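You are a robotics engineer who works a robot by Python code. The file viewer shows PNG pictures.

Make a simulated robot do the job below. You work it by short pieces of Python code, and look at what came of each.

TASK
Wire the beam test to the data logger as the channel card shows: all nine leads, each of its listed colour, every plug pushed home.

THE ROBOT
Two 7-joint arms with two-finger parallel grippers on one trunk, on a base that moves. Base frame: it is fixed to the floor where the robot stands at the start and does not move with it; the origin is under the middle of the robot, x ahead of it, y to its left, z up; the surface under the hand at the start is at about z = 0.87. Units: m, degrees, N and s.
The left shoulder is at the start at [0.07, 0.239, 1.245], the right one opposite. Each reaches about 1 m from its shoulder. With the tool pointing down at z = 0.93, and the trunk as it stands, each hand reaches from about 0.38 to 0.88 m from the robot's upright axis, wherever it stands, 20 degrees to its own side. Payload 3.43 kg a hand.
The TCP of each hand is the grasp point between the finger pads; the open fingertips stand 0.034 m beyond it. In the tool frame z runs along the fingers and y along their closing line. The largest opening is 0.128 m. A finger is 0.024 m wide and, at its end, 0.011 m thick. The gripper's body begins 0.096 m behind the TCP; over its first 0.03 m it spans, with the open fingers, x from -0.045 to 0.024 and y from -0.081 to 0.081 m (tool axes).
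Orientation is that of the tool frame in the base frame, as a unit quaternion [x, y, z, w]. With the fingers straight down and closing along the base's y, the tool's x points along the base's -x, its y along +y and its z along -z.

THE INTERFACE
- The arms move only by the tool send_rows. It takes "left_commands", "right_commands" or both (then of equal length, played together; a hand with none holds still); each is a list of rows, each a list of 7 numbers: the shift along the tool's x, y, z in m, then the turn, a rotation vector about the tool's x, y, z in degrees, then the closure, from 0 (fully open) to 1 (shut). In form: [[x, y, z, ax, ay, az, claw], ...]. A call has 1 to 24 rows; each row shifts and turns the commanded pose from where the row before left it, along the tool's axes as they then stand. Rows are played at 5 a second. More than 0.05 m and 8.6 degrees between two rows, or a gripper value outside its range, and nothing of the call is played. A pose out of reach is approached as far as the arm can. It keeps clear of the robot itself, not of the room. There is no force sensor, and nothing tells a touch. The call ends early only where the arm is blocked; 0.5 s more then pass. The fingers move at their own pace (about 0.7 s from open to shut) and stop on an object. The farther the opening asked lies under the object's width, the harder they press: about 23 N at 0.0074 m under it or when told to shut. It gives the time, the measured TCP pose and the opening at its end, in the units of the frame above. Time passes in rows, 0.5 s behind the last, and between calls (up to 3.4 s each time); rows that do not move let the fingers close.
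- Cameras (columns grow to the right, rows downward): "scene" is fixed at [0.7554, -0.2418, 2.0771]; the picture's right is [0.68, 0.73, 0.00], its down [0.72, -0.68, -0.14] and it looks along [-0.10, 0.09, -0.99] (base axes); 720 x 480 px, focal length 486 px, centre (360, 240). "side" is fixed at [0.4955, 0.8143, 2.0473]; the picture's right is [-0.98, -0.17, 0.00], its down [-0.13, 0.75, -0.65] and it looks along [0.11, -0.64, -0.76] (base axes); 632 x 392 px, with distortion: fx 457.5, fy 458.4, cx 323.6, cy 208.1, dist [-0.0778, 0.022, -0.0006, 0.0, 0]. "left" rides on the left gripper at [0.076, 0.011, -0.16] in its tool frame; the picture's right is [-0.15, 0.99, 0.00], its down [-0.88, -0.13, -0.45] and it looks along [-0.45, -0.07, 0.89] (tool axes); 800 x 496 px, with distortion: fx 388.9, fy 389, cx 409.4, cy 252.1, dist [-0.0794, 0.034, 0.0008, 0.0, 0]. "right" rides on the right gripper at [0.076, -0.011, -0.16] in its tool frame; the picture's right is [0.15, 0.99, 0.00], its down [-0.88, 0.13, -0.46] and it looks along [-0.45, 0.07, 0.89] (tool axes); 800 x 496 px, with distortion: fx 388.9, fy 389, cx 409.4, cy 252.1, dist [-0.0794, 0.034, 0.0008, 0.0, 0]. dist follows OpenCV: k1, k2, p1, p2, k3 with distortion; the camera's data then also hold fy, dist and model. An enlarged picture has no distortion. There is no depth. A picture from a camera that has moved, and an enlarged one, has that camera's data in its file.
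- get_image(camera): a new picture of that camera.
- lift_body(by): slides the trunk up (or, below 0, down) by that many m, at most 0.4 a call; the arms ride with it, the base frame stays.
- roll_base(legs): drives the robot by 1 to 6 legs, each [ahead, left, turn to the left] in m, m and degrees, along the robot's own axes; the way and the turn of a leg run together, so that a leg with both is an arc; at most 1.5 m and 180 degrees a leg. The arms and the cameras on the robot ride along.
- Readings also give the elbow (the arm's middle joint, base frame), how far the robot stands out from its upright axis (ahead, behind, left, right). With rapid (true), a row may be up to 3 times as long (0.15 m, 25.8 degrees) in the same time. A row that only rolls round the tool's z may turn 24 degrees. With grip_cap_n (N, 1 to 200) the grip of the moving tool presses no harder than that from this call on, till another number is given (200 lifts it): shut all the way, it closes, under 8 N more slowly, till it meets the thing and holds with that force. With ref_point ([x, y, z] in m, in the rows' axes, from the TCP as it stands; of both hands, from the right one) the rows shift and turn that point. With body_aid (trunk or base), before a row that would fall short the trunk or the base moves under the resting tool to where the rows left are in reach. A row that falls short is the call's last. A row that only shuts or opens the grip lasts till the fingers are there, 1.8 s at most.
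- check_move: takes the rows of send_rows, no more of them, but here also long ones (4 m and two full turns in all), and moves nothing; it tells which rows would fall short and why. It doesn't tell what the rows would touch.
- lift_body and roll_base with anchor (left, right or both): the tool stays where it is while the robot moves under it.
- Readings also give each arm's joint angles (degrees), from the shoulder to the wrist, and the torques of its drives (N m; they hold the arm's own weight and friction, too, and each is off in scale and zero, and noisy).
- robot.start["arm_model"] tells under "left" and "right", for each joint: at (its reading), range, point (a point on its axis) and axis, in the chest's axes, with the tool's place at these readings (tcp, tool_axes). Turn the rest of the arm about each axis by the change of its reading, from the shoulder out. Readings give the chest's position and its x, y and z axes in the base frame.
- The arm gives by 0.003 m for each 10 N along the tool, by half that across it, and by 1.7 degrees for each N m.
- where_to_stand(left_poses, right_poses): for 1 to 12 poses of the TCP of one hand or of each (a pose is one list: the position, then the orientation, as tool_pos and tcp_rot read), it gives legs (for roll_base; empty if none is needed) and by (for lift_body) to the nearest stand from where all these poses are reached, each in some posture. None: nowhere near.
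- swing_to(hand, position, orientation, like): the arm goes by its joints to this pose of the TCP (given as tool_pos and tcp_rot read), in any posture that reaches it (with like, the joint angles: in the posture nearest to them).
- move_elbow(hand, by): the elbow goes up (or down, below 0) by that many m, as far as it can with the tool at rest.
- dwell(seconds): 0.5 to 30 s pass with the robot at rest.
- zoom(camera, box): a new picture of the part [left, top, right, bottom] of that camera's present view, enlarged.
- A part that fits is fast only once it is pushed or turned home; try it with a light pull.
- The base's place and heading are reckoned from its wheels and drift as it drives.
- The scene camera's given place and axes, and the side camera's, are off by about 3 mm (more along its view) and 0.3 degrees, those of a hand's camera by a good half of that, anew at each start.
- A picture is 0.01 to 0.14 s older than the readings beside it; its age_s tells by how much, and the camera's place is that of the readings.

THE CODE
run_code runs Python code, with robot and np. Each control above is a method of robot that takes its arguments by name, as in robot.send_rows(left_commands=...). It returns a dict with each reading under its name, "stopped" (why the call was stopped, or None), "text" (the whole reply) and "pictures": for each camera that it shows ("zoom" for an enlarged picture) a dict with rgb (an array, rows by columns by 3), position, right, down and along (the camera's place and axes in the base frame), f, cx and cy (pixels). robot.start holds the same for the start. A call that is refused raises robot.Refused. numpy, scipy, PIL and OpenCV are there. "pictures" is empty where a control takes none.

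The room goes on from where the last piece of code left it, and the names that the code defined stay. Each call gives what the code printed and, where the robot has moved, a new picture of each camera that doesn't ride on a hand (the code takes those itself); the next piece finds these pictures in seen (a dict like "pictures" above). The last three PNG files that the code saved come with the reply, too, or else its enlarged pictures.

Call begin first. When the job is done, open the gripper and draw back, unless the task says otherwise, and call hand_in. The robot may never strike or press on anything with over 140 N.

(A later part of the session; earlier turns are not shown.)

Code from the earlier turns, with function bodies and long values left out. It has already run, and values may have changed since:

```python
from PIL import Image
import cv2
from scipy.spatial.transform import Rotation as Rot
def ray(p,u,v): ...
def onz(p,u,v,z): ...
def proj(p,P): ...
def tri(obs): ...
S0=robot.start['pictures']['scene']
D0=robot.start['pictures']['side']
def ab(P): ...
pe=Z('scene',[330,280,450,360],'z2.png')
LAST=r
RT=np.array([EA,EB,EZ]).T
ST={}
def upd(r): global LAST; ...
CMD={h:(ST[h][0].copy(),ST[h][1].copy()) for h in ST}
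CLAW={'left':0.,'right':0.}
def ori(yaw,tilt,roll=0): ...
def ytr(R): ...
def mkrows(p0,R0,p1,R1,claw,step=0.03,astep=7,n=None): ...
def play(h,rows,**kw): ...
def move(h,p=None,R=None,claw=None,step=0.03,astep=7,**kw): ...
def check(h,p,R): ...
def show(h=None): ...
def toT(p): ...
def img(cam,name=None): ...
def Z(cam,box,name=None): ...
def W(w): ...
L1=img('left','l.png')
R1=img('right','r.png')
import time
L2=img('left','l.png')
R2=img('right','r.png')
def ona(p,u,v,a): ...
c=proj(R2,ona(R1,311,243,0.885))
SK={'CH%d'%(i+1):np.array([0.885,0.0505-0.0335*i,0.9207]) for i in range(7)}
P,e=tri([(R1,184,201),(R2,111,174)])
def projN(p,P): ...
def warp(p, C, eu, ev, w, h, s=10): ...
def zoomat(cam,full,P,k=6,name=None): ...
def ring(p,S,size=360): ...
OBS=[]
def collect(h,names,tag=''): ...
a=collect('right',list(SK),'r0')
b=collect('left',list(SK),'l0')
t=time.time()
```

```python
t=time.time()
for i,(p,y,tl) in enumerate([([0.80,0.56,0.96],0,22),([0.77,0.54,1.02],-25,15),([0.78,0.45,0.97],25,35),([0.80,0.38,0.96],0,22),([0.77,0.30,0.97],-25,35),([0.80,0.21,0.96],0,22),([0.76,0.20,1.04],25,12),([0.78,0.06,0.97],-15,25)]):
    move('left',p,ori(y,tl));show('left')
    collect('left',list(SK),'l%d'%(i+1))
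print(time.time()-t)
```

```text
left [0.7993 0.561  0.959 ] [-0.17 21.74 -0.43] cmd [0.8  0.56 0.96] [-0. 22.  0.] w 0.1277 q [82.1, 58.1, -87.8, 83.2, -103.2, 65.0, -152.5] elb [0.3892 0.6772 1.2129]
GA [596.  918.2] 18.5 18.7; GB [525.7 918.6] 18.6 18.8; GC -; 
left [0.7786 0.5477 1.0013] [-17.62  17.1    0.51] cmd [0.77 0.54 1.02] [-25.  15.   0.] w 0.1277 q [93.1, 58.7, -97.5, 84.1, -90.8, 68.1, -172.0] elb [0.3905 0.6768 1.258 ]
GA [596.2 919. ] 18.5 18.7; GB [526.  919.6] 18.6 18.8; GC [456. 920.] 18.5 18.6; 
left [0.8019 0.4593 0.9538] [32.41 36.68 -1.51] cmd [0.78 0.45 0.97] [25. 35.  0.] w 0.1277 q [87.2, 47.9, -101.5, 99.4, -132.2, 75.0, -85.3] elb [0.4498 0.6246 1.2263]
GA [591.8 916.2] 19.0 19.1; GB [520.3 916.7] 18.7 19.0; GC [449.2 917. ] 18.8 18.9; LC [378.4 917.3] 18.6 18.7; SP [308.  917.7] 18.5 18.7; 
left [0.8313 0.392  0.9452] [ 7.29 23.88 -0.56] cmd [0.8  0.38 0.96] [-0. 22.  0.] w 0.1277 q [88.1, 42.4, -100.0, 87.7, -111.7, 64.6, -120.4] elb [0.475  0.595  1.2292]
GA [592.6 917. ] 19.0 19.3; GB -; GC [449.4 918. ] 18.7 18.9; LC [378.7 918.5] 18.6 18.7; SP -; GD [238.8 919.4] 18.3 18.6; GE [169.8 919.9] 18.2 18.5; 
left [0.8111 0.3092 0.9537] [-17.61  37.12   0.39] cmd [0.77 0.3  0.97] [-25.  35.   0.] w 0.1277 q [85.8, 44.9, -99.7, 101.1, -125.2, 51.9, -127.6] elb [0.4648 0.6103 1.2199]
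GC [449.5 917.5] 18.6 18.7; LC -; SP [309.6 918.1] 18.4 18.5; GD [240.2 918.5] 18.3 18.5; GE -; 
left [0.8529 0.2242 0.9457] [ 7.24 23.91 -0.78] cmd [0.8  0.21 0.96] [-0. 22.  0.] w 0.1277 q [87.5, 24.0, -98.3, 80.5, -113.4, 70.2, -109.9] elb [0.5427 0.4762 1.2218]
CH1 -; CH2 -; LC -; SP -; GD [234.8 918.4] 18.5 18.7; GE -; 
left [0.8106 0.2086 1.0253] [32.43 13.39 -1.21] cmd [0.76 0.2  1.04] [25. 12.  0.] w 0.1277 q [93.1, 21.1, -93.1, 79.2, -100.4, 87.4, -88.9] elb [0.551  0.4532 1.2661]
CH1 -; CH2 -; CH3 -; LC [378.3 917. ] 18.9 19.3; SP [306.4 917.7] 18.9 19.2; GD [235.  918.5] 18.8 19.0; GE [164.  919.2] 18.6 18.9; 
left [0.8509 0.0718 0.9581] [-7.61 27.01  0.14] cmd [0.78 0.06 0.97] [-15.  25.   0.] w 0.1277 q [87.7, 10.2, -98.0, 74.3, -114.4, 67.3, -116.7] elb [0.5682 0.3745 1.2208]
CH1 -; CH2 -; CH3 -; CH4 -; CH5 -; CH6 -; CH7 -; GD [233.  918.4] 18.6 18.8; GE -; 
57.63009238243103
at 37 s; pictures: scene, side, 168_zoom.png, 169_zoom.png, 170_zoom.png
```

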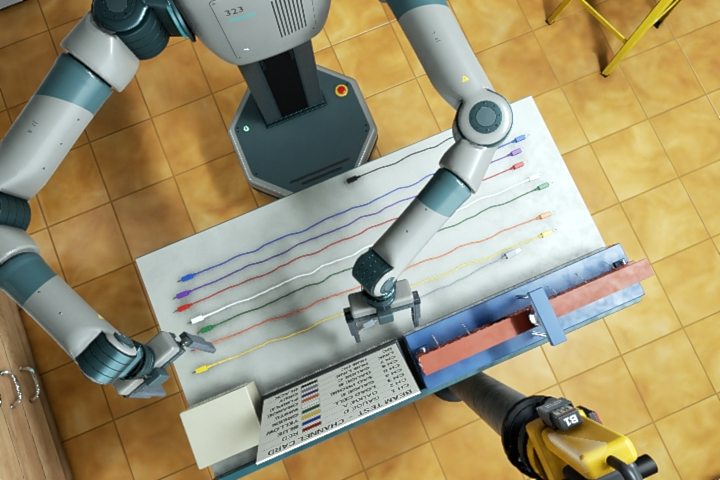

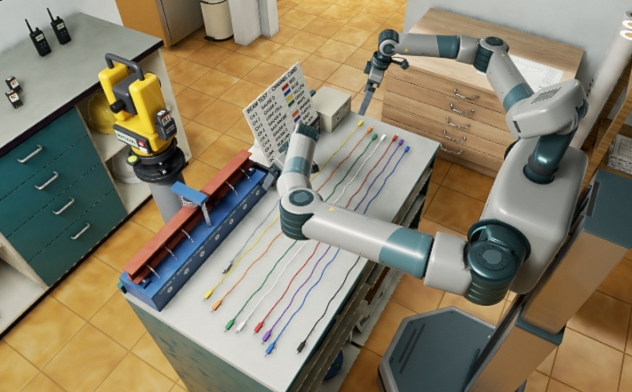

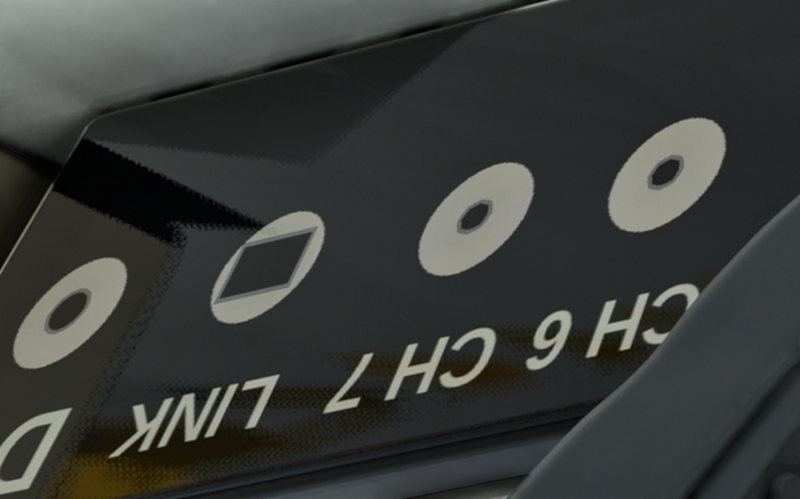

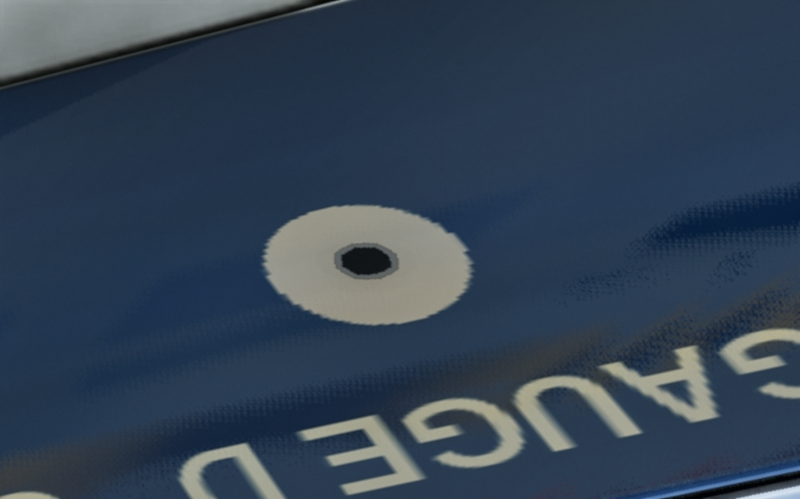

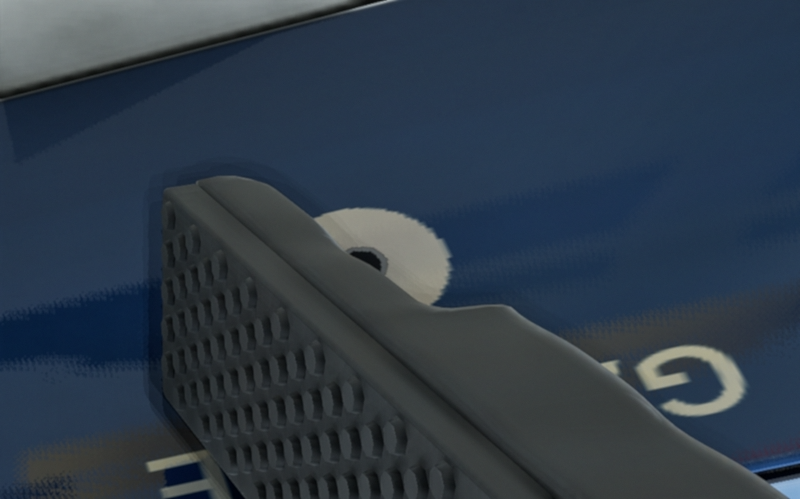

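```python
print(LAST['text'])
def sync(h): CMD[h]=(ST[h][0].copy(),ST[h][1].copy())
def perr(h):
    return np.linalg.norm(CMD[h][0]-ST[h][0]),np.degrees(np.linalg.norm(Rot.from_matrix(CMD[h][1].T@ST[h][1]).as_rotvec()))
def move(h,p=None,R=None,claw=None,step=0.03,astep=7,contact=False,**kw):
    if not contact: sync(h)
    p0,R0=CMD[h]
    p=p0 if p is None else np.array(p,float);R=R0 if R is None else R
    if claw is not None: CLAW[h]=claw
    rows=mkrows(p0,R0,p,R,CLAW[h],step,astep)
    if len(rows)>1 and len(rows)<=24:
        t=robot.check_move(**{h+'_commands':rows})['text']
        if 'every row is in reach' not in t: raise RuntimeError(t)
    r=play(h,rows,**kw)
    CMD[h]=(p.copy(),R.copy())
    e=perr(h)
    if e[0]>0.006 or e[1]>2:
        show(h);sync(h);raise RuntimeError('off by %s\n'%(e,)+r['text'])
    return r
sync('left');sync('right')
move('left',ST['left'][0]+[-0.05,0,0.02])
move('left',[0.74,0.30,1.05],ori(0,22))
move('right',[0.74,-0.30,1.05],ori(0,22))
show()
S1=img('scene')
d=np.abs(S1['rgb'].astype(int)-S0['rgb'].astype(int)).max(2)
Image.fromarray(np.clip(d*3,0,255).astype(np.uint8)).save('d.png')
pe2=Z('scene',[330,280,450,360],'z2.png')
Image.fromarray(np.clip(np.abs(pe2['rgb'].astype(int)-pe['rgb'].astype(int)).max(2)*3,0,255).astype(np.uint8)).save('d2.png')
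```

```text
time_s: 37.3
left_tool_pos: [0.8234, -0.2264, 0.9581]
left_tcp_rot: [0.234, 0.944, -0.055, 0.227]
left_gripper_width: 0.1277
left_joint angles: [87.7, 10.2, -98.0, 74.3, -114.4, 67.3, -116.7]
left_joint torques: [22.27, 0.05, 7.23, -2.22, -0.44, 0.01, -0.18]
left_elbow: [0.6626, 0.1553, 1.2208]
right_tool_pos: [0.5884, -0.6112, 1.0193]
right_tcp_rot: [0.018, 0.991, -0.007, 0.129]
right_gripper_width: 0.1279
right_joint angles: [89.8, 59.9, -88.5, 85.9, -93.0, 76.5, -172.0]
right_joint torques: [22.94, -0.05, 9.1, -0.07, -0.08, -0.3, -0.17]
right_elbow: [0.1845, -0.6058, 1.2452]
left joints allow a turn about the tool's z of: [60.0, -320.0]
trunk travel left (down, up): [-0.725, 0.215]
robot x, y, heading: [0.097, 0.0604, -20.2]
stands out: [0.818, 0.299, 0.357, 0.666]
chest position: [0.1006, 0.0557, 1.2433]
chest axes: [[0.9386, -0.3448, -0.0046], [0.3449, 0.9387, 0.0016], [0.0038, -0.0031, 1.0]]
left [0.7403 0.2992 1.0493] [-0.02 21.7  -0.23] cmd [0.74 0.3  1.05] [-0. 22.  0.] w 0.1277 q [97.1, 42.2, -96.0, 107.6, -105.6, 78.1, -112.3] elb [0.4749 0.5908 1.2844]
right [ 0.7392 -0.3001  1.0515] [-0.02 22.17 -0.15] cmd [ 0.74 -0.3   1.05] [-0. 22.  0.] w 0.1279 q [91.2, 60.6, -87.6, 103.8, -104.2, 77.1, -135.5] elb [ 0.3808 -0.5081  1.2531]
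at 42 s; pictures: scene, side, d.png, z2.png, d2.png
```

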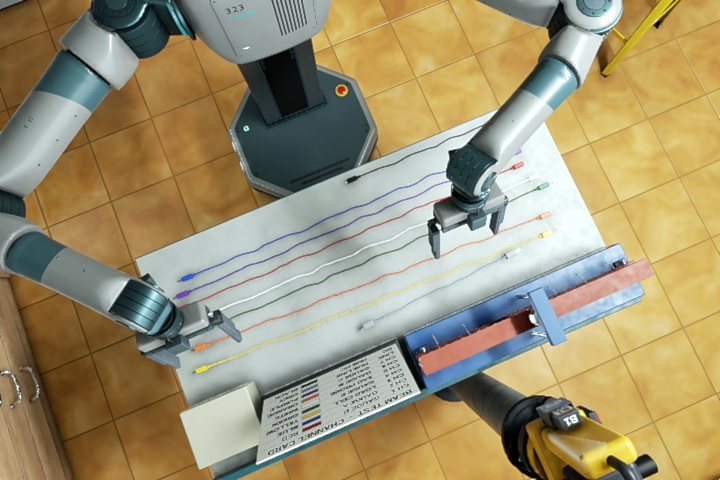

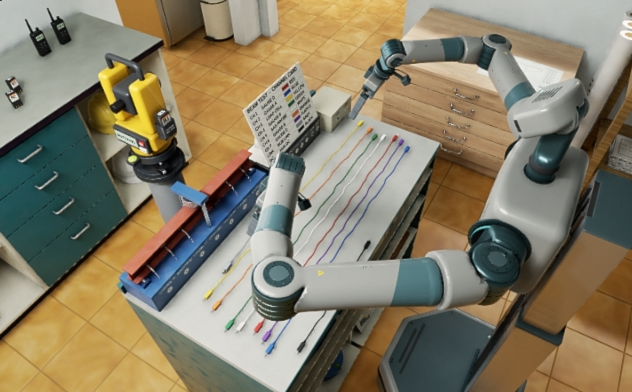

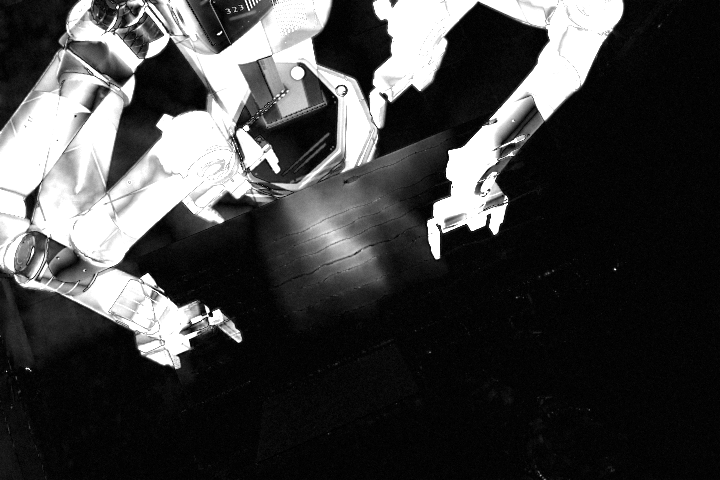

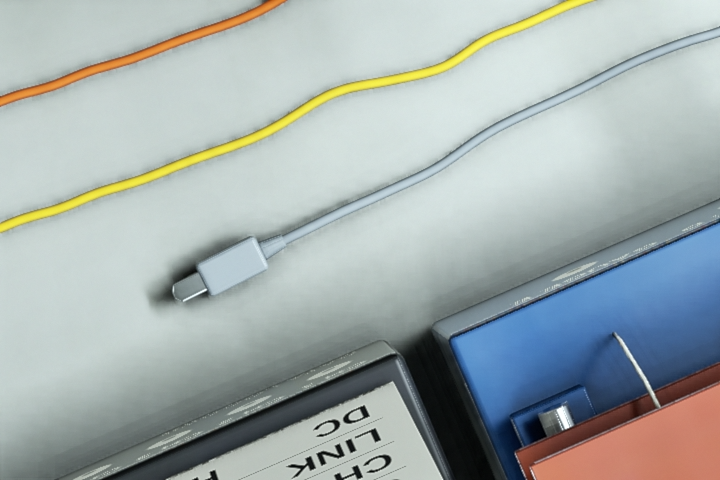

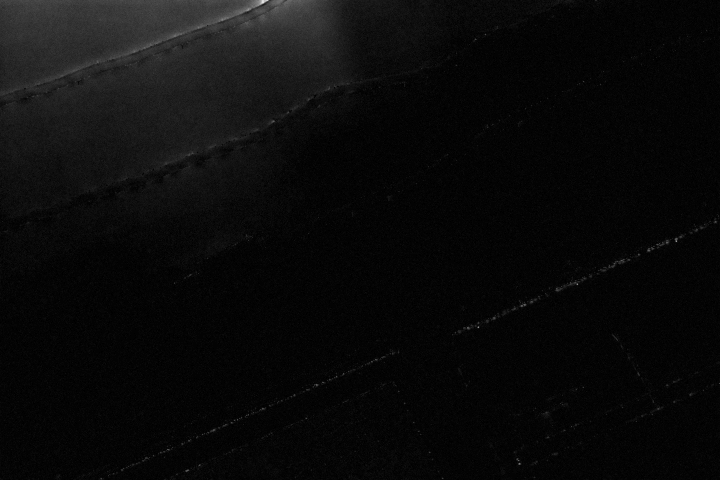

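```python
from scipy.optimize import least_squares
def bundle(h,viewsig=0.0005,verbose=True):
    ob=[o for o in OBS if o['h']==h]
    names=sorted({o['n'] for o in ob});tags=sorted({o['tag'] for o in ob})
    def f(x):
        t,rv=x[:3],x[3:6];P=x[6:6+3*len(names)].reshape(-1,3);V=x[6+3*len(names):].reshape(-1,6)
        Rc=Rot.from_rotvec(rv).as_matrix();res=[]
        for o in ob:
            v=V[tags.index(o['tag'])]
            pos=o['pos']+o['A']@t+v[:3];d=Rot.from_rotvec(v[3:]).as_matrix()@o['A']@Rc@o['d'];d/=np.linalg.norm(d)
            q=P[names.index(o['n'])]-pos
            res+=list((q-d*(q@d))/0.0001)
        res+=list(t/0.002)+list(rv/0.003)+list((V[:,:3]/viewsig).ravel())+list((V[:,3:]/0.002).ravel())
        res+=list((P-np.array([SK[n] for n in names])).ravel()/0.02)
        return np.array(res)
    x0=np.concatenate([np.zeros(6),np.concatenate([SK[n] for n in names]),np.zeros(6*len(tags))])
    s=least_squares(f,x0,x_scale=0.001);x=s.x
    P=x[6:6+3*len(names)].reshape(-1,3);V=x[6+3*len(names):].reshape(-1,6)
    if verbose:
        print(h,'t',x[:3]*1000,'rv',np.degrees(x[3:6]),'rms',np.sqrt(np.mean(s.fun[:3*len(ob)]**2))*0.1)
        for n,p in zip(names,P): print(n,p,sum(o['n']==n for o in ob))
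        for n,v in zip(tags,V): print(n,np.round(v[:3]*1000,2),np.round(np.degrees(v[3:]),2))
    return x[:6],dict(zip(names,P))
cr,Pr=bundle('right');cl,Pl=bundle('left')
```

```text
right t [ 0.8606 -1.546  -0.0378] rv [-0.0502  0.0521  0.1227] rms 0.015257186296596118
CH1 [0.8899 0.0564 0.9147] 2
CH2 [0.8835 0.0209 0.9196] 1
CH3 [ 0.89   -0.012   0.9147] 3
CH4 [ 0.89   -0.046   0.9146] 4
CH5 [ 0.8901 -0.08    0.9146] 4
CH6 [ 0.8901 -0.1141  0.9145] 5
CH7 [ 0.8902 -0.1481  0.9145] 5
DC [ 0.89   -0.2259  0.9146] 2
HDC [ 0.8528 -0.3867  0.914 ] 4
HLINK [ 0.8529 -0.3166  0.9141] 3
LINK [ 0.8902 -0.1871  0.9144] 4
r0 [-0.46 -0.32  0.24] [-0.04  0.01 -0.05]
r1 [-0.02 -0.4  -0.75] [ 0.02  0.15 -0.  ]
r2 [0.36 0.32 0.36] [ 0.01 -0.15  0.04]
r3 [0.43 0.42 0.26] [ 0.06 -0.12  0.01]
r4 [-0.72  0.13  0.11] [-0.03  0.1   0.04]
r5 [ 0.46 -0.11 -0.12] [ 0.   -0.04 -0.02]
r6 [-0.24 -0.13 -0.24] [ 0.02  0.08 -0.05]
r7 [0.18 0.06 0.15] [ 0.02 -0.07  0.01]
left t [-1.9746  2.5338 -0.5262] rv [-0.0819 -0.2273  0.184 ] rms 0.016144565161610787
GA [0.8898 0.5921 0.9178] 5
GB [0.8904 0.5203 0.9176] 3
GC [0.8908 0.4482 0.9173] 5
GD [0.8906 0.2327 0.9176] 5
GE [0.891  0.1609 0.9173] 3
LC [0.8901 0.3761 0.9178] 4
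SP [0.8903 0.3045 0.9177] 4
l0 [-0.29 -0.06 -0.03] [-0.04  0.05  0.04]
l1 [-0.12 -0.38  0.  ] [-0.07  0.02 -0.07]
l2 [ 0.06 -0.1   0.2 ] [-0.05 -0.05 -0.01]
l3 [-0.08  0.07 -0.03] [0.06 0.02 0.07]
l4 [ 0.43  0.63 -0.46] [ 0.08  0.02 -0.05]
l5 [-0.38 -0.05  0.25] [ 0.02 -0.01 -0.03]
l6 [0.07 0.28 0.11] [ 0.04 -0.03  0.04]
l7 [ 0.19 -0.34 -0.12] [-0.1  -0.02 -0.07]
l8 [ 0.1  -0.04  0.08] [ 0.   -0.03 -0.02]
at 42 s; pictures: none, as the robot has not moved
```

```python
CAL={'right':cr,'left':cl}
_toT=toT
def cal(p,cam):
    if cam in CAL:
        A=np.array([p['right'],p['down'],p['along']]).T;x=CAL[cam]
        p['position']=p['position']+A@x[:3];A=A@Rot.from_rotvec(x[3:]).as_matrix()
        p['right'],p['down'],p['along']=A.T
    p['st']={h:(ST[h][0].copy(),ST[h][1].copy()) for h in ST}
    return p
def img(cam,name=None):
    p=cal(toT(robot.get_image(camera=cam)['pictures'][cam]),cam)
    if name: Image.fromarray(p['rgb']).save(name)
    return p
def Z(cam,box,name=None):
    p=cal(toT(robot.zoom(camera=cam,box=[int(round(v)) for v in box])['pictures']['zoom']),cam)
    if name: Image.fromarray(p['rgb']).save(name)
    return p
SKR={k:v.copy() for k,v in Pr.items()};SKR['CH2']=np.array([0.89,0.0221,0.9147]);SKL={k:v.copy() for k,v in Pl.items()}
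SOCK={'right':SKR,'left':SKL}
move('right',[0.72,0.0,0.98],ori(0,20),claw=W(0.014))
for y,tl in [(-90,55),(-80,55),(-70,55),(-90,65)]:
    print(y,tl,check('left',[0.70,0.12,0.97],ori(y,tl)))
show()
```

```text
-90 55 left hand would fall short: row 6, 7, 8 (row 6: joint 7 at its end (1 is at the shoulder); short by 0.019 m and 10.0 degrees; another posture of the arm reaches the last pose; with body_aid the robot looks for a place from which the rows are in reach)
-80 55 every row is in reach
-70 55 every row is in reach
-90 65 every row is in reach
left [0.7394 0.3026 1.0494] [-0.04 21.72 -0.34] cmd [0.74 0.3  1.05] [-0. 22.  0.] w 0.1277 q [97.7, 42.2, -96.5, 107.7, -105.2, 77.9, -112.2] elb [0.4762 0.5914 1.2841]
right [ 0.7195 -0.0002  0.9806] [-0.29 20.26 -0.08] cmd [0.72 0.   0.98] [-0. 20.  0.] w 0.0139 q [87.8, 28.0, -93.3, 106.1, -113.3, 82.7, -99.7] elb [ 0.5314 -0.3243  1.2274]
at 44 s; pictures: scene, side
```

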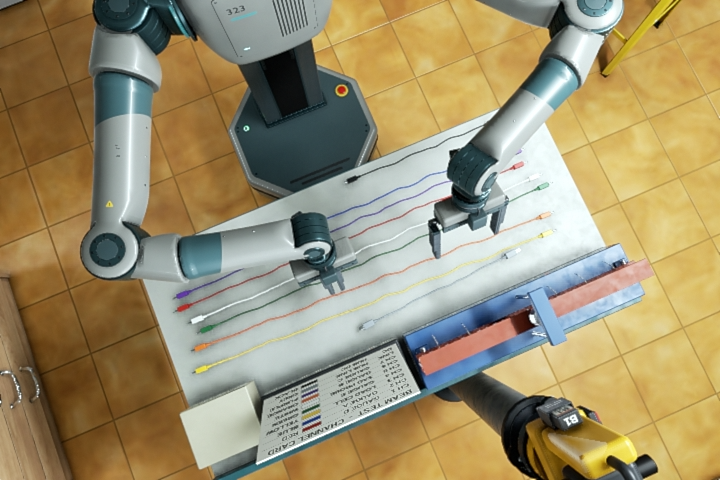

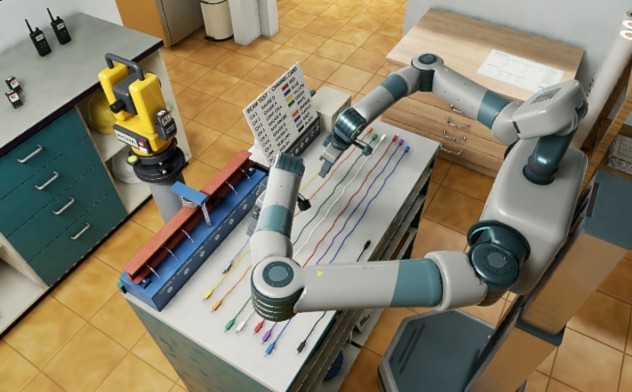

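```python
move('left',[0.70,0.14,1.0],ori(-85,62))
show()
L=img('left','l.png');R=img('right','r.png')
def tool(h,v): return ST[h][0]+ST[h][1]@np.array(v,float)
z=zoomat('left',L,tool('right',[0,0,0.0]),k=4)
im=z['rgb'].copy()
for x in (-0.012,0,0.012):
    for zz in (0,0.02,0.034):
        c=projN(z,tool('right',[x,0.018,zz]));cv2.circle(im,(int(c[0]),int(c[1])),3,(255,0,0),-1)
Image.fromarray(im).save('z.png')
```

```text
left [0.7027 0.1382 1.    ] [-85.01  61.92  -0.07] cmd [0.7  0.14 1.  ] [-85.  62.   0.] w 0.1277 q [109.3, 29.1, -144.9, 98.0, -139.5, -30.0, -134.0] elb [0.5108 0.5217 1.3464]
right [ 0.7197 -0.0003  0.9809] [ 0.02 19.72  0.24] cmd [0.72 0.   0.98] [-0. 20.  0.] w 0.0139 q [87.1, 28.1, -92.4, 105.7, -113.1, 83.0, -100.3] elb [ 0.5331 -0.3205  1.2253]
at 50 s; pictures: scene, side, l.png, r.png, z.png
```

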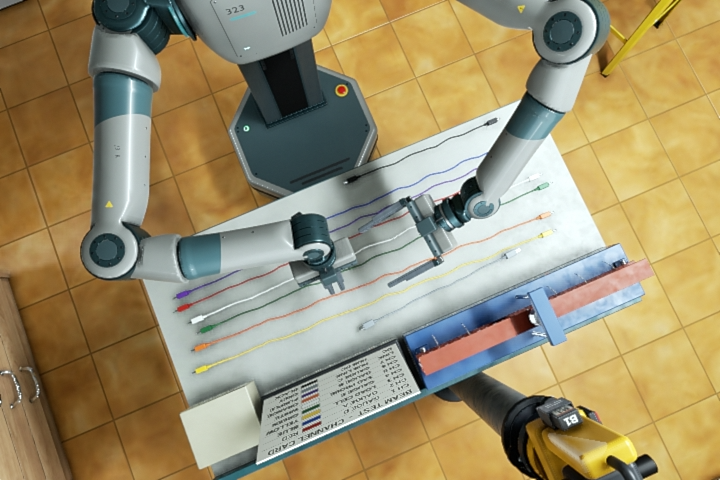

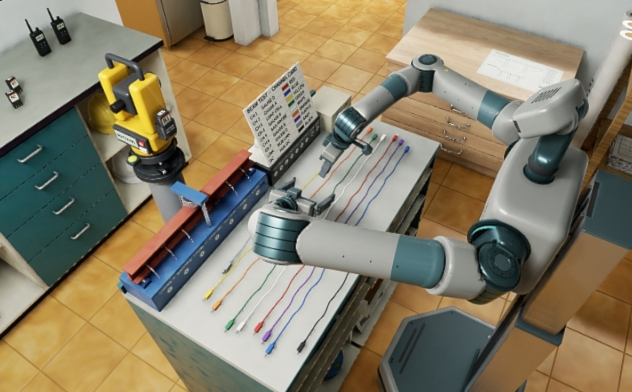

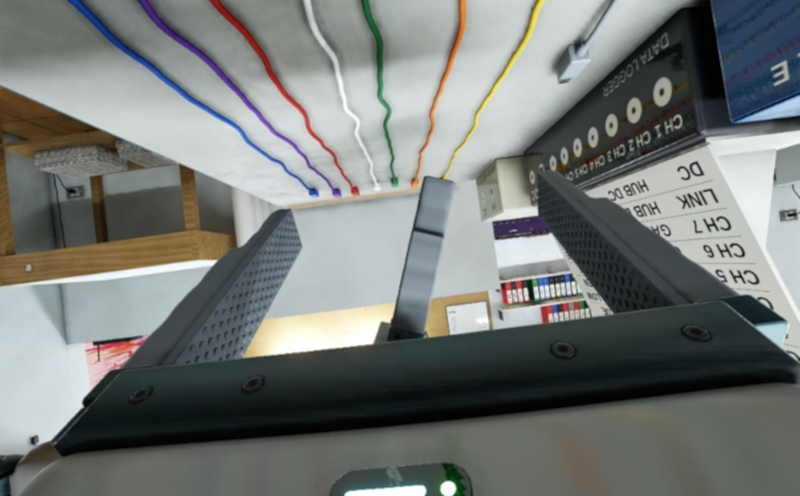

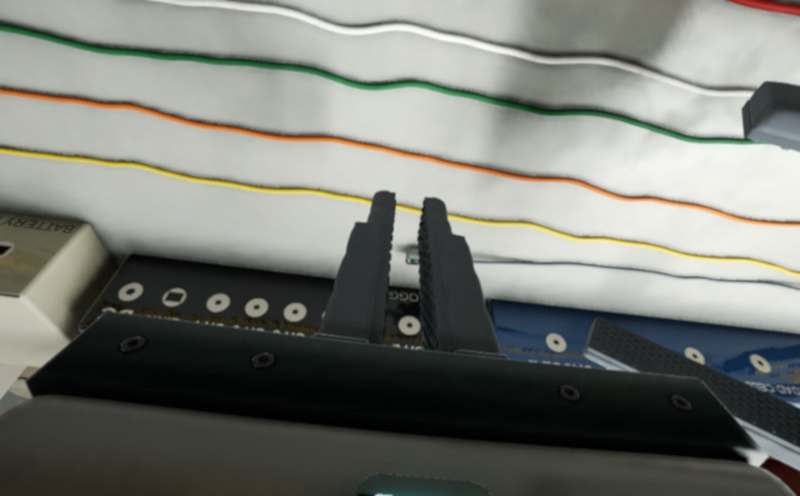

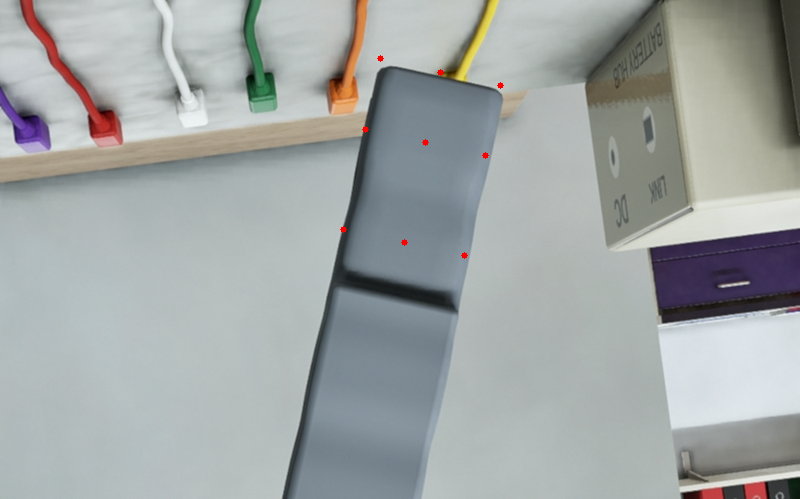

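```python
move('left',[0.66,0.36,1.05],ori(0,20))
S0T=toT(S0);D0T=toT(D0)
def sz(u,v): return (S0T,240+u/3.6,(330+470)/2+(v-240)/3.6)
cs=Z('side',[235,55,355,185],'z1.png')
print(tri([sz(635,213),(cs,162,168)]),tri([sz(551,46),(cs,238,333)]),tri([sz(75,457),(cs,327,22)]))
c2=Z('side',[110,140,290,320])
c3=Z('scene',[480,240,660,360],'z3.png')
move('right',[0.78,0.03,0.95],ori(0,10),claw=W(0.06))
R=img('right','r.png')
```

```text
(array([0.9769, 0.0694, 1.1593]), [0.0016, 0.0016]) (array([0.9038, 0.0693, 0.9544]), [0.0013, 0.0013]) (array([ 0.9703, -0.2354,  1.1684]), [0.003, 0.003])
at 55 s; pictures: scene, side, z1.png, z3.png, r.png
```

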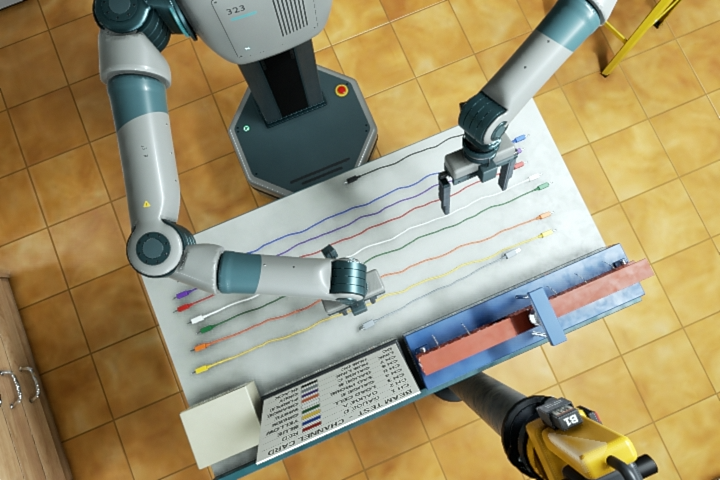

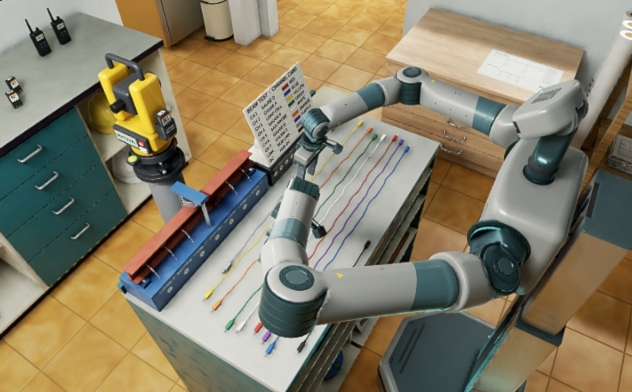

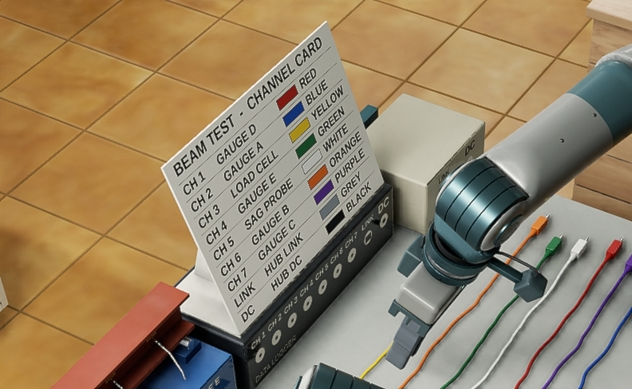

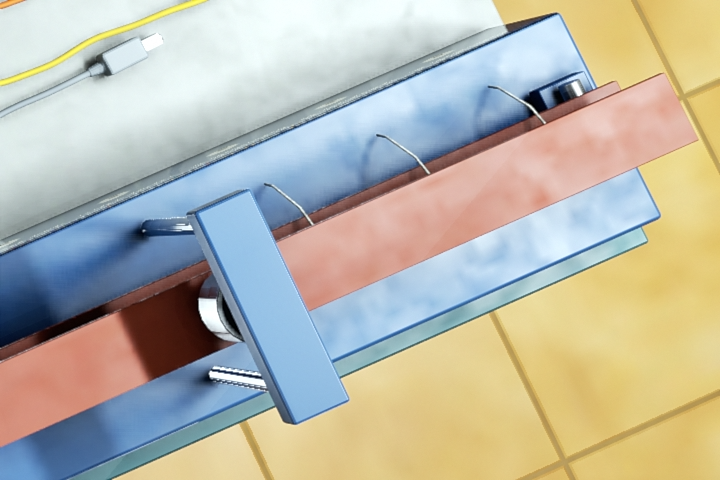

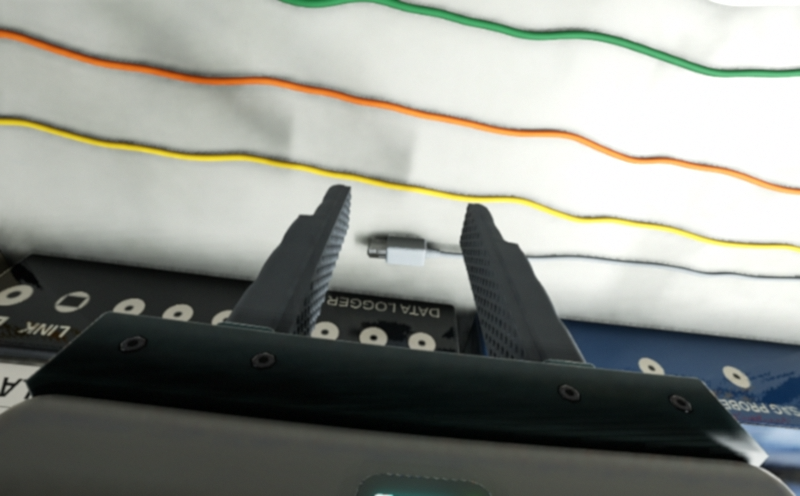

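```python
print(tri([(c3,190,212),(c2,333,121)]),tri([(c3,247,190),(c2,322,135)]),tri([(c3,663,73),(c2,147,277)]))
print(tri([(c3,247,190),(c2,333,121)]),tri([(c3,190,212),(c2,322,135)]))
G=onz(R,400,250,0.877);print(G)
g1=zoomat('right',R,G,6,'g1.png')
move('right',[0.79,0.03,0.96],ori(-45,15))
move('right',[0.80,0.035,0.95],ori(-90,15))
show('right')
R=img('right','r.png')
g2=zoomat('right',R,G,6,'g2.png')
```

```text
(array([0.901 , 0.3599, 1.0844]), [0.0022, 0.0022]) (array([0.8994, 0.3886, 1.0863]), [0.0011, 0.0011]) (array([0.9454, 0.6439, 1.0495]), [0.0138, 0.0138])
(array([0.8923, 0.3773, 1.108 ]), [0.0067, 0.0067]) (array([0.9083, 0.3711, 1.062 ]), [0.0082, 0.0082])
[0.8395 0.0326 0.877 ]
right [0.7991 0.036  0.9489] [-90.17  15.27   0.02] cmd [0.8   0.035 0.95 ] [-90.  15.   0.] w 0.0596 q [84.2, 4.8, -89.4, 57.8, -104.3, 98.9, -37.2] elb [ 0.5682 -0.1515  1.201 ]
at 60 s; pictures: scene, side, g1.png, r.png, g2.png
```

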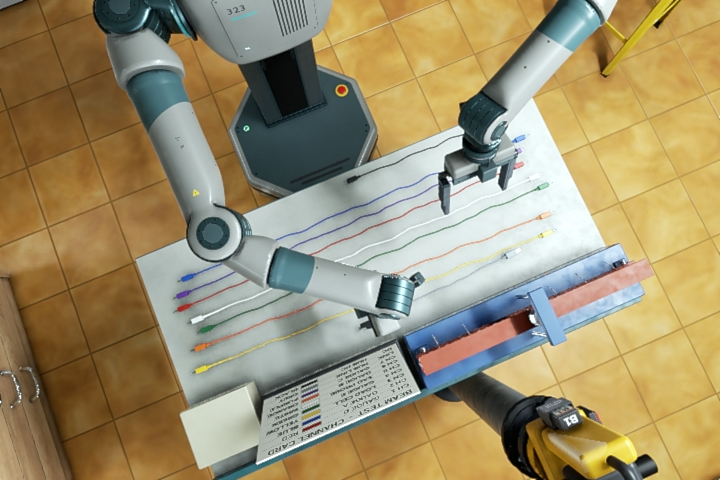

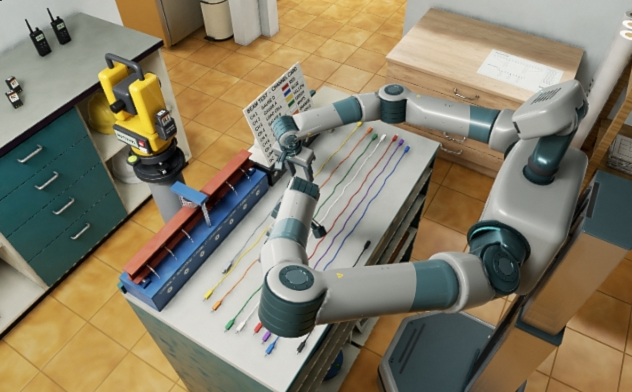

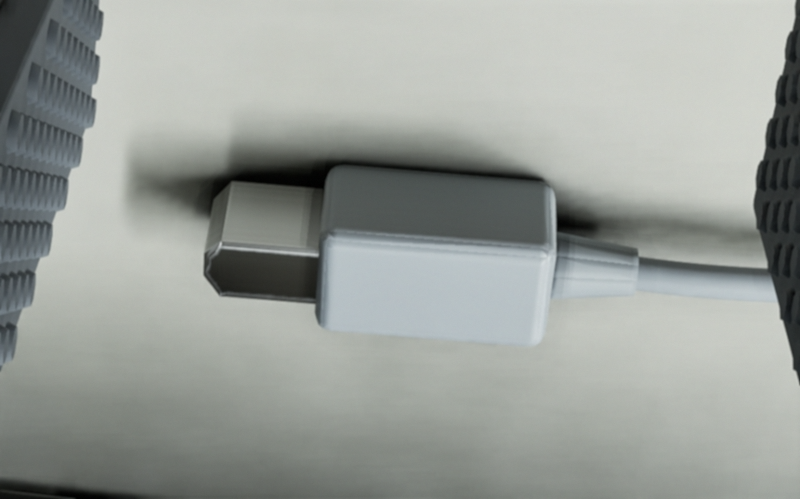

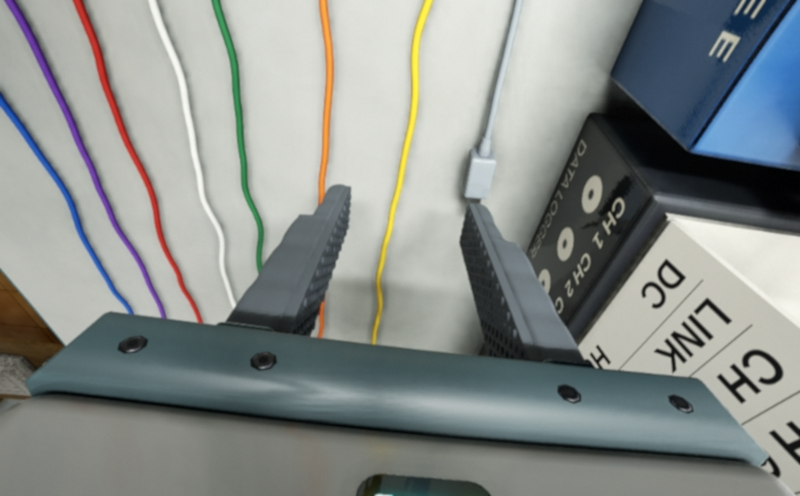

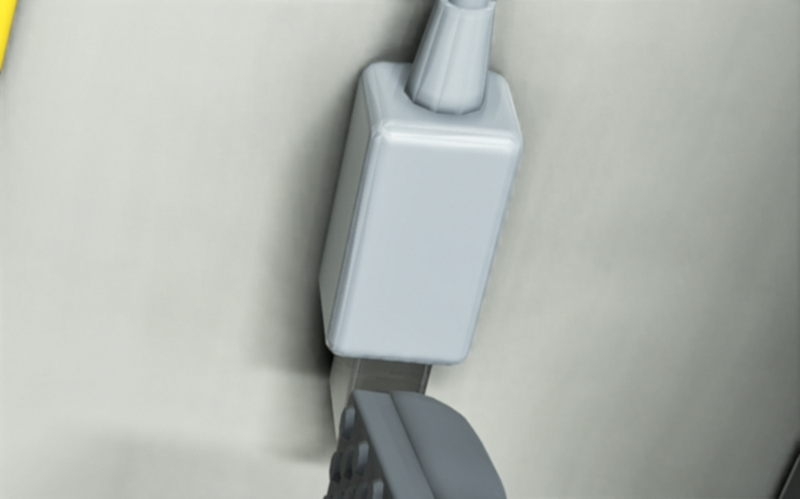

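```python
for n,a,b in [('tnf',(320,232),(326,354)),('tnr',(553,245),(378,128)),('tff',(315,329),(468,365)),('tfr',(542,347),(524,142)),('bnr',(553,180),(362,60))]:
    print(n,tri([(g1,*a),(g2,*b)]))
def yawR(y): return Rot.from_euler('z',y,degrees=True).as_matrix()
# plug frame: x to the tip, y left, z up; origin at centre of the body's front face
def f(x):
    P,yw,Lb,Wb,Hb=x[:3],x[3],x[4],x[5],x[6];Rp=yawR(yw)
    c=lambda fr,s,t:P+Rp@np.array([-Lb*(1-fr),s*Wb/2,t*Hb/2])
    o=[(g1,c(1,-1,1),(320,232)),(g1,c(0,-1,1),(553,245)),(g1,c(1,1,1),(315,329)),(g1,c(0,1,1),(542,347)),(g1,c(1,-1,-1),(329,163)),(g1,c(0,-1,-1),(553,180)),
       (g2,c(0,-1,1),(378,128)),(g2,c(0,1,1),(524,142)),(g2,c(1,-1,1),(326,354)),(g2,c(1,1,1),(468,365)),(g2,c(0,-1,-1),(362,60)),(g2,c(0,1,-1),(503,70))]
    return np.concatenate([projN(p,X)-uv for p,X,uv in o])
s=least_squares(f,[0.84,0.02,0.877,-90,0.026,0.015,0.013],x_scale=[.001,.001,.001,1,.001,.001,.001]);print(s.x,s.fun)
zc=s.x[2]
for uv in [(220,245),(222,297),(205,255),(206,275),(319,250),(316,302)]: print(onz(g1,*uv,zc+0.004))
```

```text
tnf (array([0.8342, 0.023 , 0.8826]), [0.0, 0.0])
tnr (array([0.8328, 0.0491, 0.882 ]), [0.0005, 0.0005])
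tff (array([0.849 , 0.0238, 0.882 ]), [0.0002, 0.0002])
tfr (array([0.8468, 0.0503, 0.8831]), [0.0003, 0.0003])
bnr (array([0.8324, 0.0494, 0.8693]), [0.0002, 0.0002])
[  0.8414   0.0235   0.8757 -86.3966   0.0263   0.0144   0.0137] [ 0.4014  0.4397 -1.8013  4.8847  0.2356  2.1925 -3.3905  0.7968 -0.5803  0.3593 -2.976   0.3044 -4.6734 -2.7905 -1.1904 -3.8358  0.7269 -0.4485 -2.7639
  0.2181 -0.0232 -1.8528  1.9193  0.634 ]
[0.84   0.0118 0.8797]
[0.8476 0.0126 0.8797]
[0.8417 0.0102 0.8797]
[0.8446 0.0105 0.8797]
[0.8389 0.0231 0.8797]
[0.8466 0.0236 0.8797]
at 60 s; pictures: none, as the robot has not moved
```

```python
move('right',[0.78,-0.10,0.97],ori(-40,20))
move('right',[0.80,-0.19,0.95],ori(0,35),claw=0.2)
R=img('right');z=zoomat('right',R,SKR['LINK'],6)
a=warp(z,SKR['LINK'],[0,-1,0],[0,0,-1],400,400,s=15)
move('right',[0.765,-0.32,0.95],ori(0,35))
R=img('right');z=zoomat('right',R,SKR['HLINK'],6)
b=warp(z,SKR['HLINK'],[0,-1,0],[0,0,-1],400,400,s=15)
Image.fromarray(np.hstack([a,b])).save('a.png')
move('left',[0.77,0.45,0.955],ori(0,10),claw=W(0.08))
L=img('left')
G=onz(S0T,513,253,0.877);print(G)
g3=zoomat('left',L,G,6,'g3.png')
c=projN(L,onz(S0T,546,234,0.877));print(c)
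g4=zoomat('left',L,onz(S0T,546,234,0.877),6,'g4.png')
```

```text
[0.8183 0.4359 0.877 ]
[539.7037 200.6361]
at 68 s; pictures: scene, side, a.png, g3.png, g4.png
```

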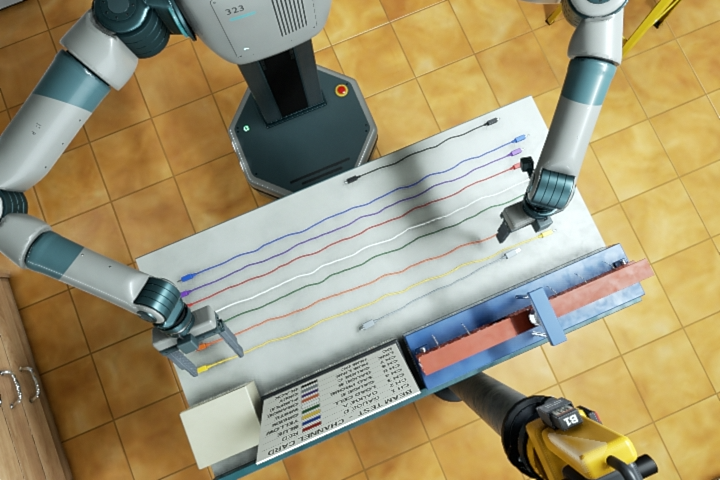

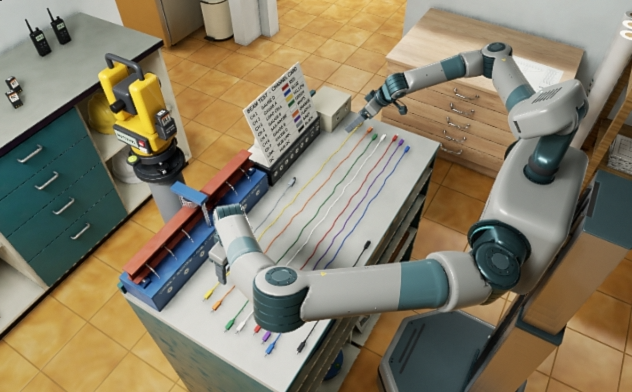

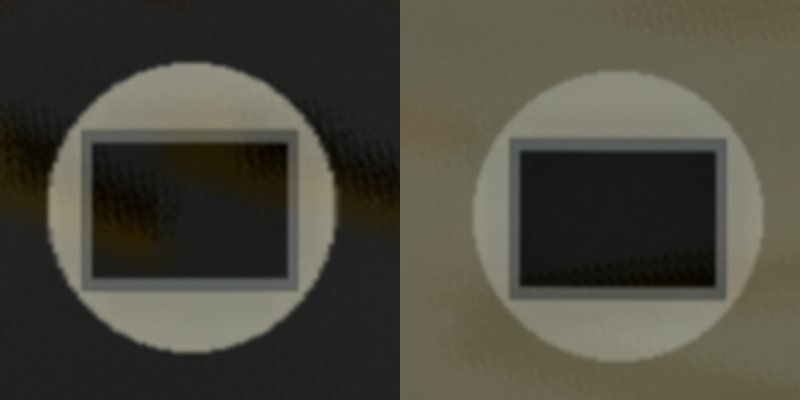

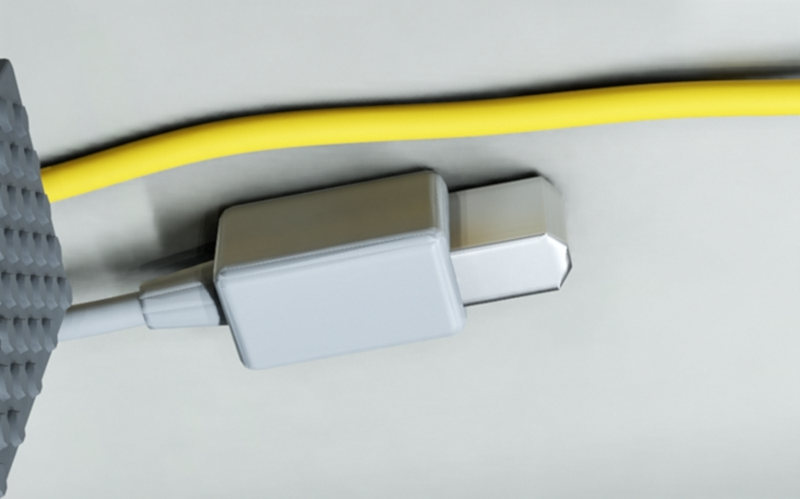

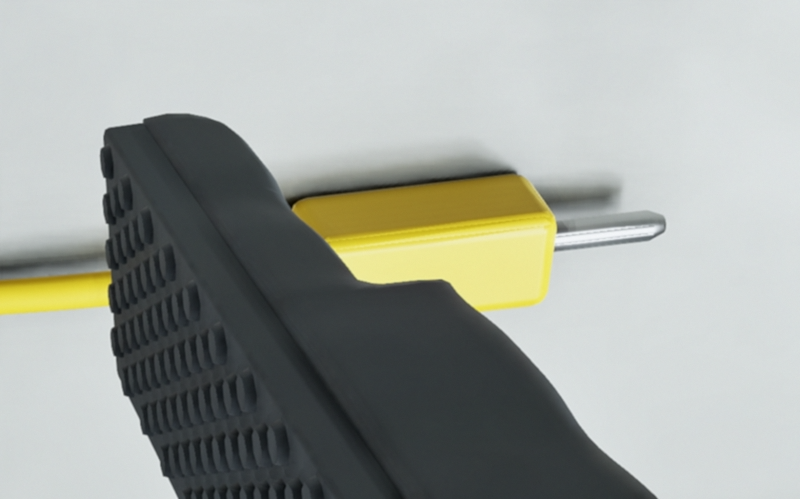

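```python
DIM={'grey':(0.0262,0.0144,0.0138,0.0135)}
def corner(P,Rp,dim,fr,s,t): return P+Rp@np.array([-dim[0]*(1-fr),s*dim[1]/2,t*dim[2]/2])
def fitc(obs,x0,dim,zfix=None):
    def f(x):
        r=[projN(p,corner(x[:3],yawR(x[3]),dim,*c))-uv for p,c,uv in obs]
        if zfix is not None: r.append([(x[2]-zfix)/0.0002])
        return np.concatenate(r)
    s=least_squares(f,x0,x_scale=[.001,.001,.001,1]);print('fit',s.x,'rms',np.sqrt(np.mean(s.fun**2)).round(2));return s.x
o3=[(g3,(0,1,1),(215,272)),(g3,(1,1,1),(446,228)),(g3,(1,-1,1),(466,328)),(g3,(0,-1,1),(243,371)),(g3,(1,1,-1),(438,167)),(g3,(0,1,-1),(220,206))]
x=fitc(o3,[0.82,0.45,0.879,90],DIM['grey']);x=fitc(o3,x,DIM['grey'],0.879)
move('right',[0.68,-0.25,1.05],ori(0,20))
move('left',[0.79,0.45,0.97],ori(45,5),claw=W(0.05))
move('left',[0.81,0.47,0.945],ori(x[3],0))
show()
L=img('left','l.png');g5=zoomat('left',L,x[:3],6,'g5.png')
def Q(R): return [float(v) for v in Rot.from_matrix(RT@R).as_quat()]
def pose(p,R): return [float(v) for v in RT@np.array(p)]+Q(R)
for z in (1.1,1.2,1.33):
    Rl=ori(0,0,-45);Rr=ori(0,15,45);P=np.array([0.62,0.08,z])
    print(z,robot.where_to_stand(left_poses=[pose(P-Rl[:,2]*0.03,Rl)],right_poses=[pose(P-Rr[:,2]*0.03+[-0.03,0,0],Rr)])['text'])
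```

```text
fit [ 0.8185  0.4419  0.8777 93.0008] rms 2.42
fit [ 0.8177  0.4421  0.8789 93.0249] rms 2.38
left [0.8114 0.4702 0.9466] [92.79  0.16  0.02] cmd [0.81  0.47  0.945] [93.02  0.    0.  ] w 0.05 q [100.6, 35.9, -124.4, 64.1, -69.0, 69.1, -65.4] elb [0.4969 0.5584 1.2935]
right [ 0.6803 -0.2488  1.0489] [-0.03 20.23  0.1 ] cmd [ 0.68 -0.25  1.05] [-0. 20.  0.] w 0.1019 q [98.1, 60.9, -96.1, 116.5, -103.3, 77.6, -122.6] elb [ 0.3711 -0.5071  1.2757]
1.1 legs: []
by: 0.0
1.2 legs: []
by: 0.0
1.33 legs: []
by: 0.0
at 73 s; pictures: scene, side, l.png, g5.png
```

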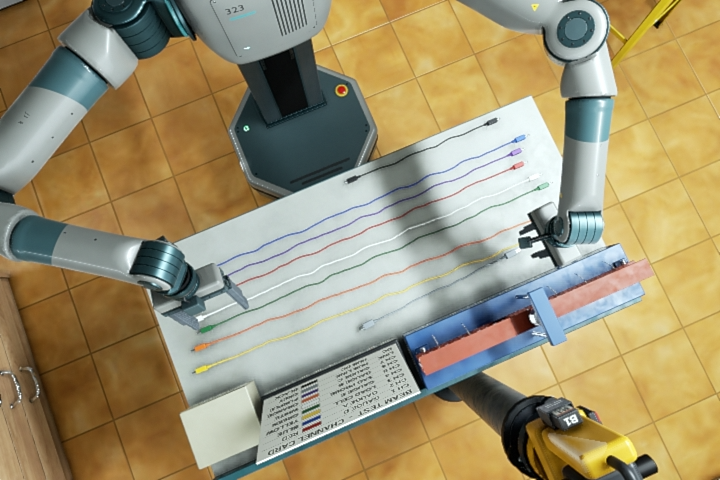

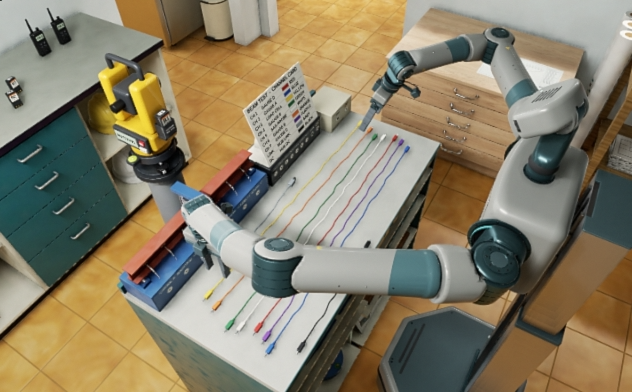

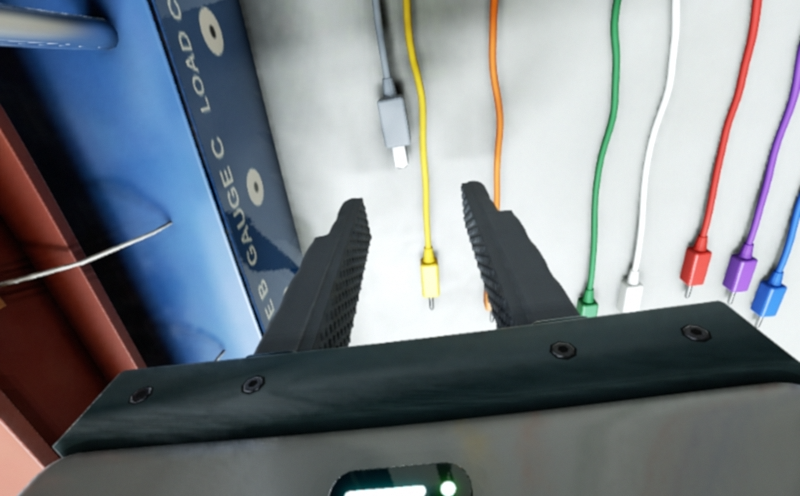

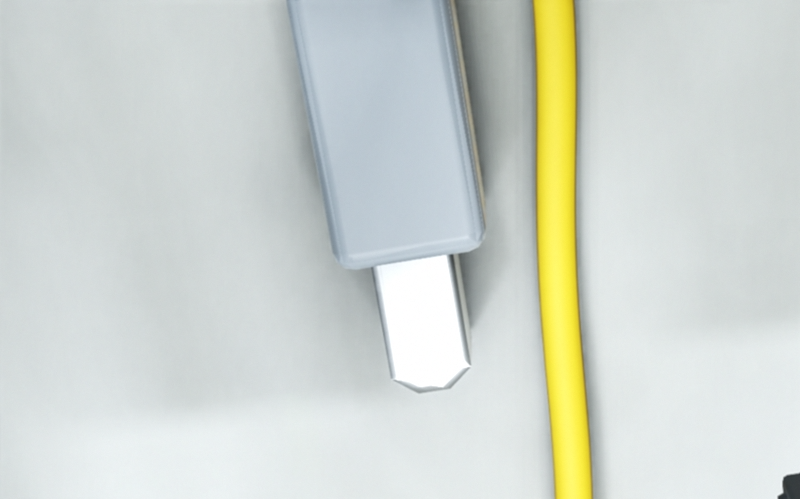

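```python
x=fitc(o3+[(g5,(1,-1,1),(335,271)),(g5,(1,1,1),(484,250))],x,DIM['grey'])
print(onz(g5,425,390,x[2]+0.004),onz(g5,392,380,x[2]+0.006),onz(g5,471,367,x[2]+0.006),onz(g5,560,330,x[2]-0.005))
def settle(h,p,R,tol=0.0004,n=3):
    for i in range(n):
        e=np.linalg.norm(ST[h][0]-p);ea=np.degrees(np.linalg.norm(Rot.from_matrix(R.T@ST[h][1]).as_rotvec()))
        if e<tol and ea<0.3: break
        move(h,p,R)
Rg=ori(x[3],0);fw=yawR(x[3])[:,0]
ZT={'left':0.872,'right':0.869}
tipc=x[:3]+fw*0.0135;tipc[2]=ZT['left']+0.005
Pg=tipc-Rg[:,2]*0.034
move('left',Pg+[0,0,0.02],Rg,claw=W(0.02))
move('left',Pg+[0,0,0.004],Rg,step=0.008);settle('left',Pg+[0,0,0.004],Rg)
show('left');print(Pg)
L=img('left');z=zoomat('left',L,x[:3],4,'z.png')
```

```text
fit [ 0.8168  0.4419  0.8797 93.4795] rms 3.81
[0.8165 0.4548 0.8837] [0.8196 0.4529 0.8857] [0.8117 0.4524 0.8857] [0.8026 0.4524 0.8747]
left [0.8169 0.4555 0.9136] [93.78 -0.18  0.71] cmd [0.816  0.4554 0.915 ] [93.48  0.    0.  ] w 0.0198 q [96.9, 33.6, -123.7, 61.1, -68.8, 67.7, -64.8] elb [0.5125 0.5442 1.2733]
[0.816  0.4554 0.911 ]
at 77 s; pictures: scene, side, z.png
```

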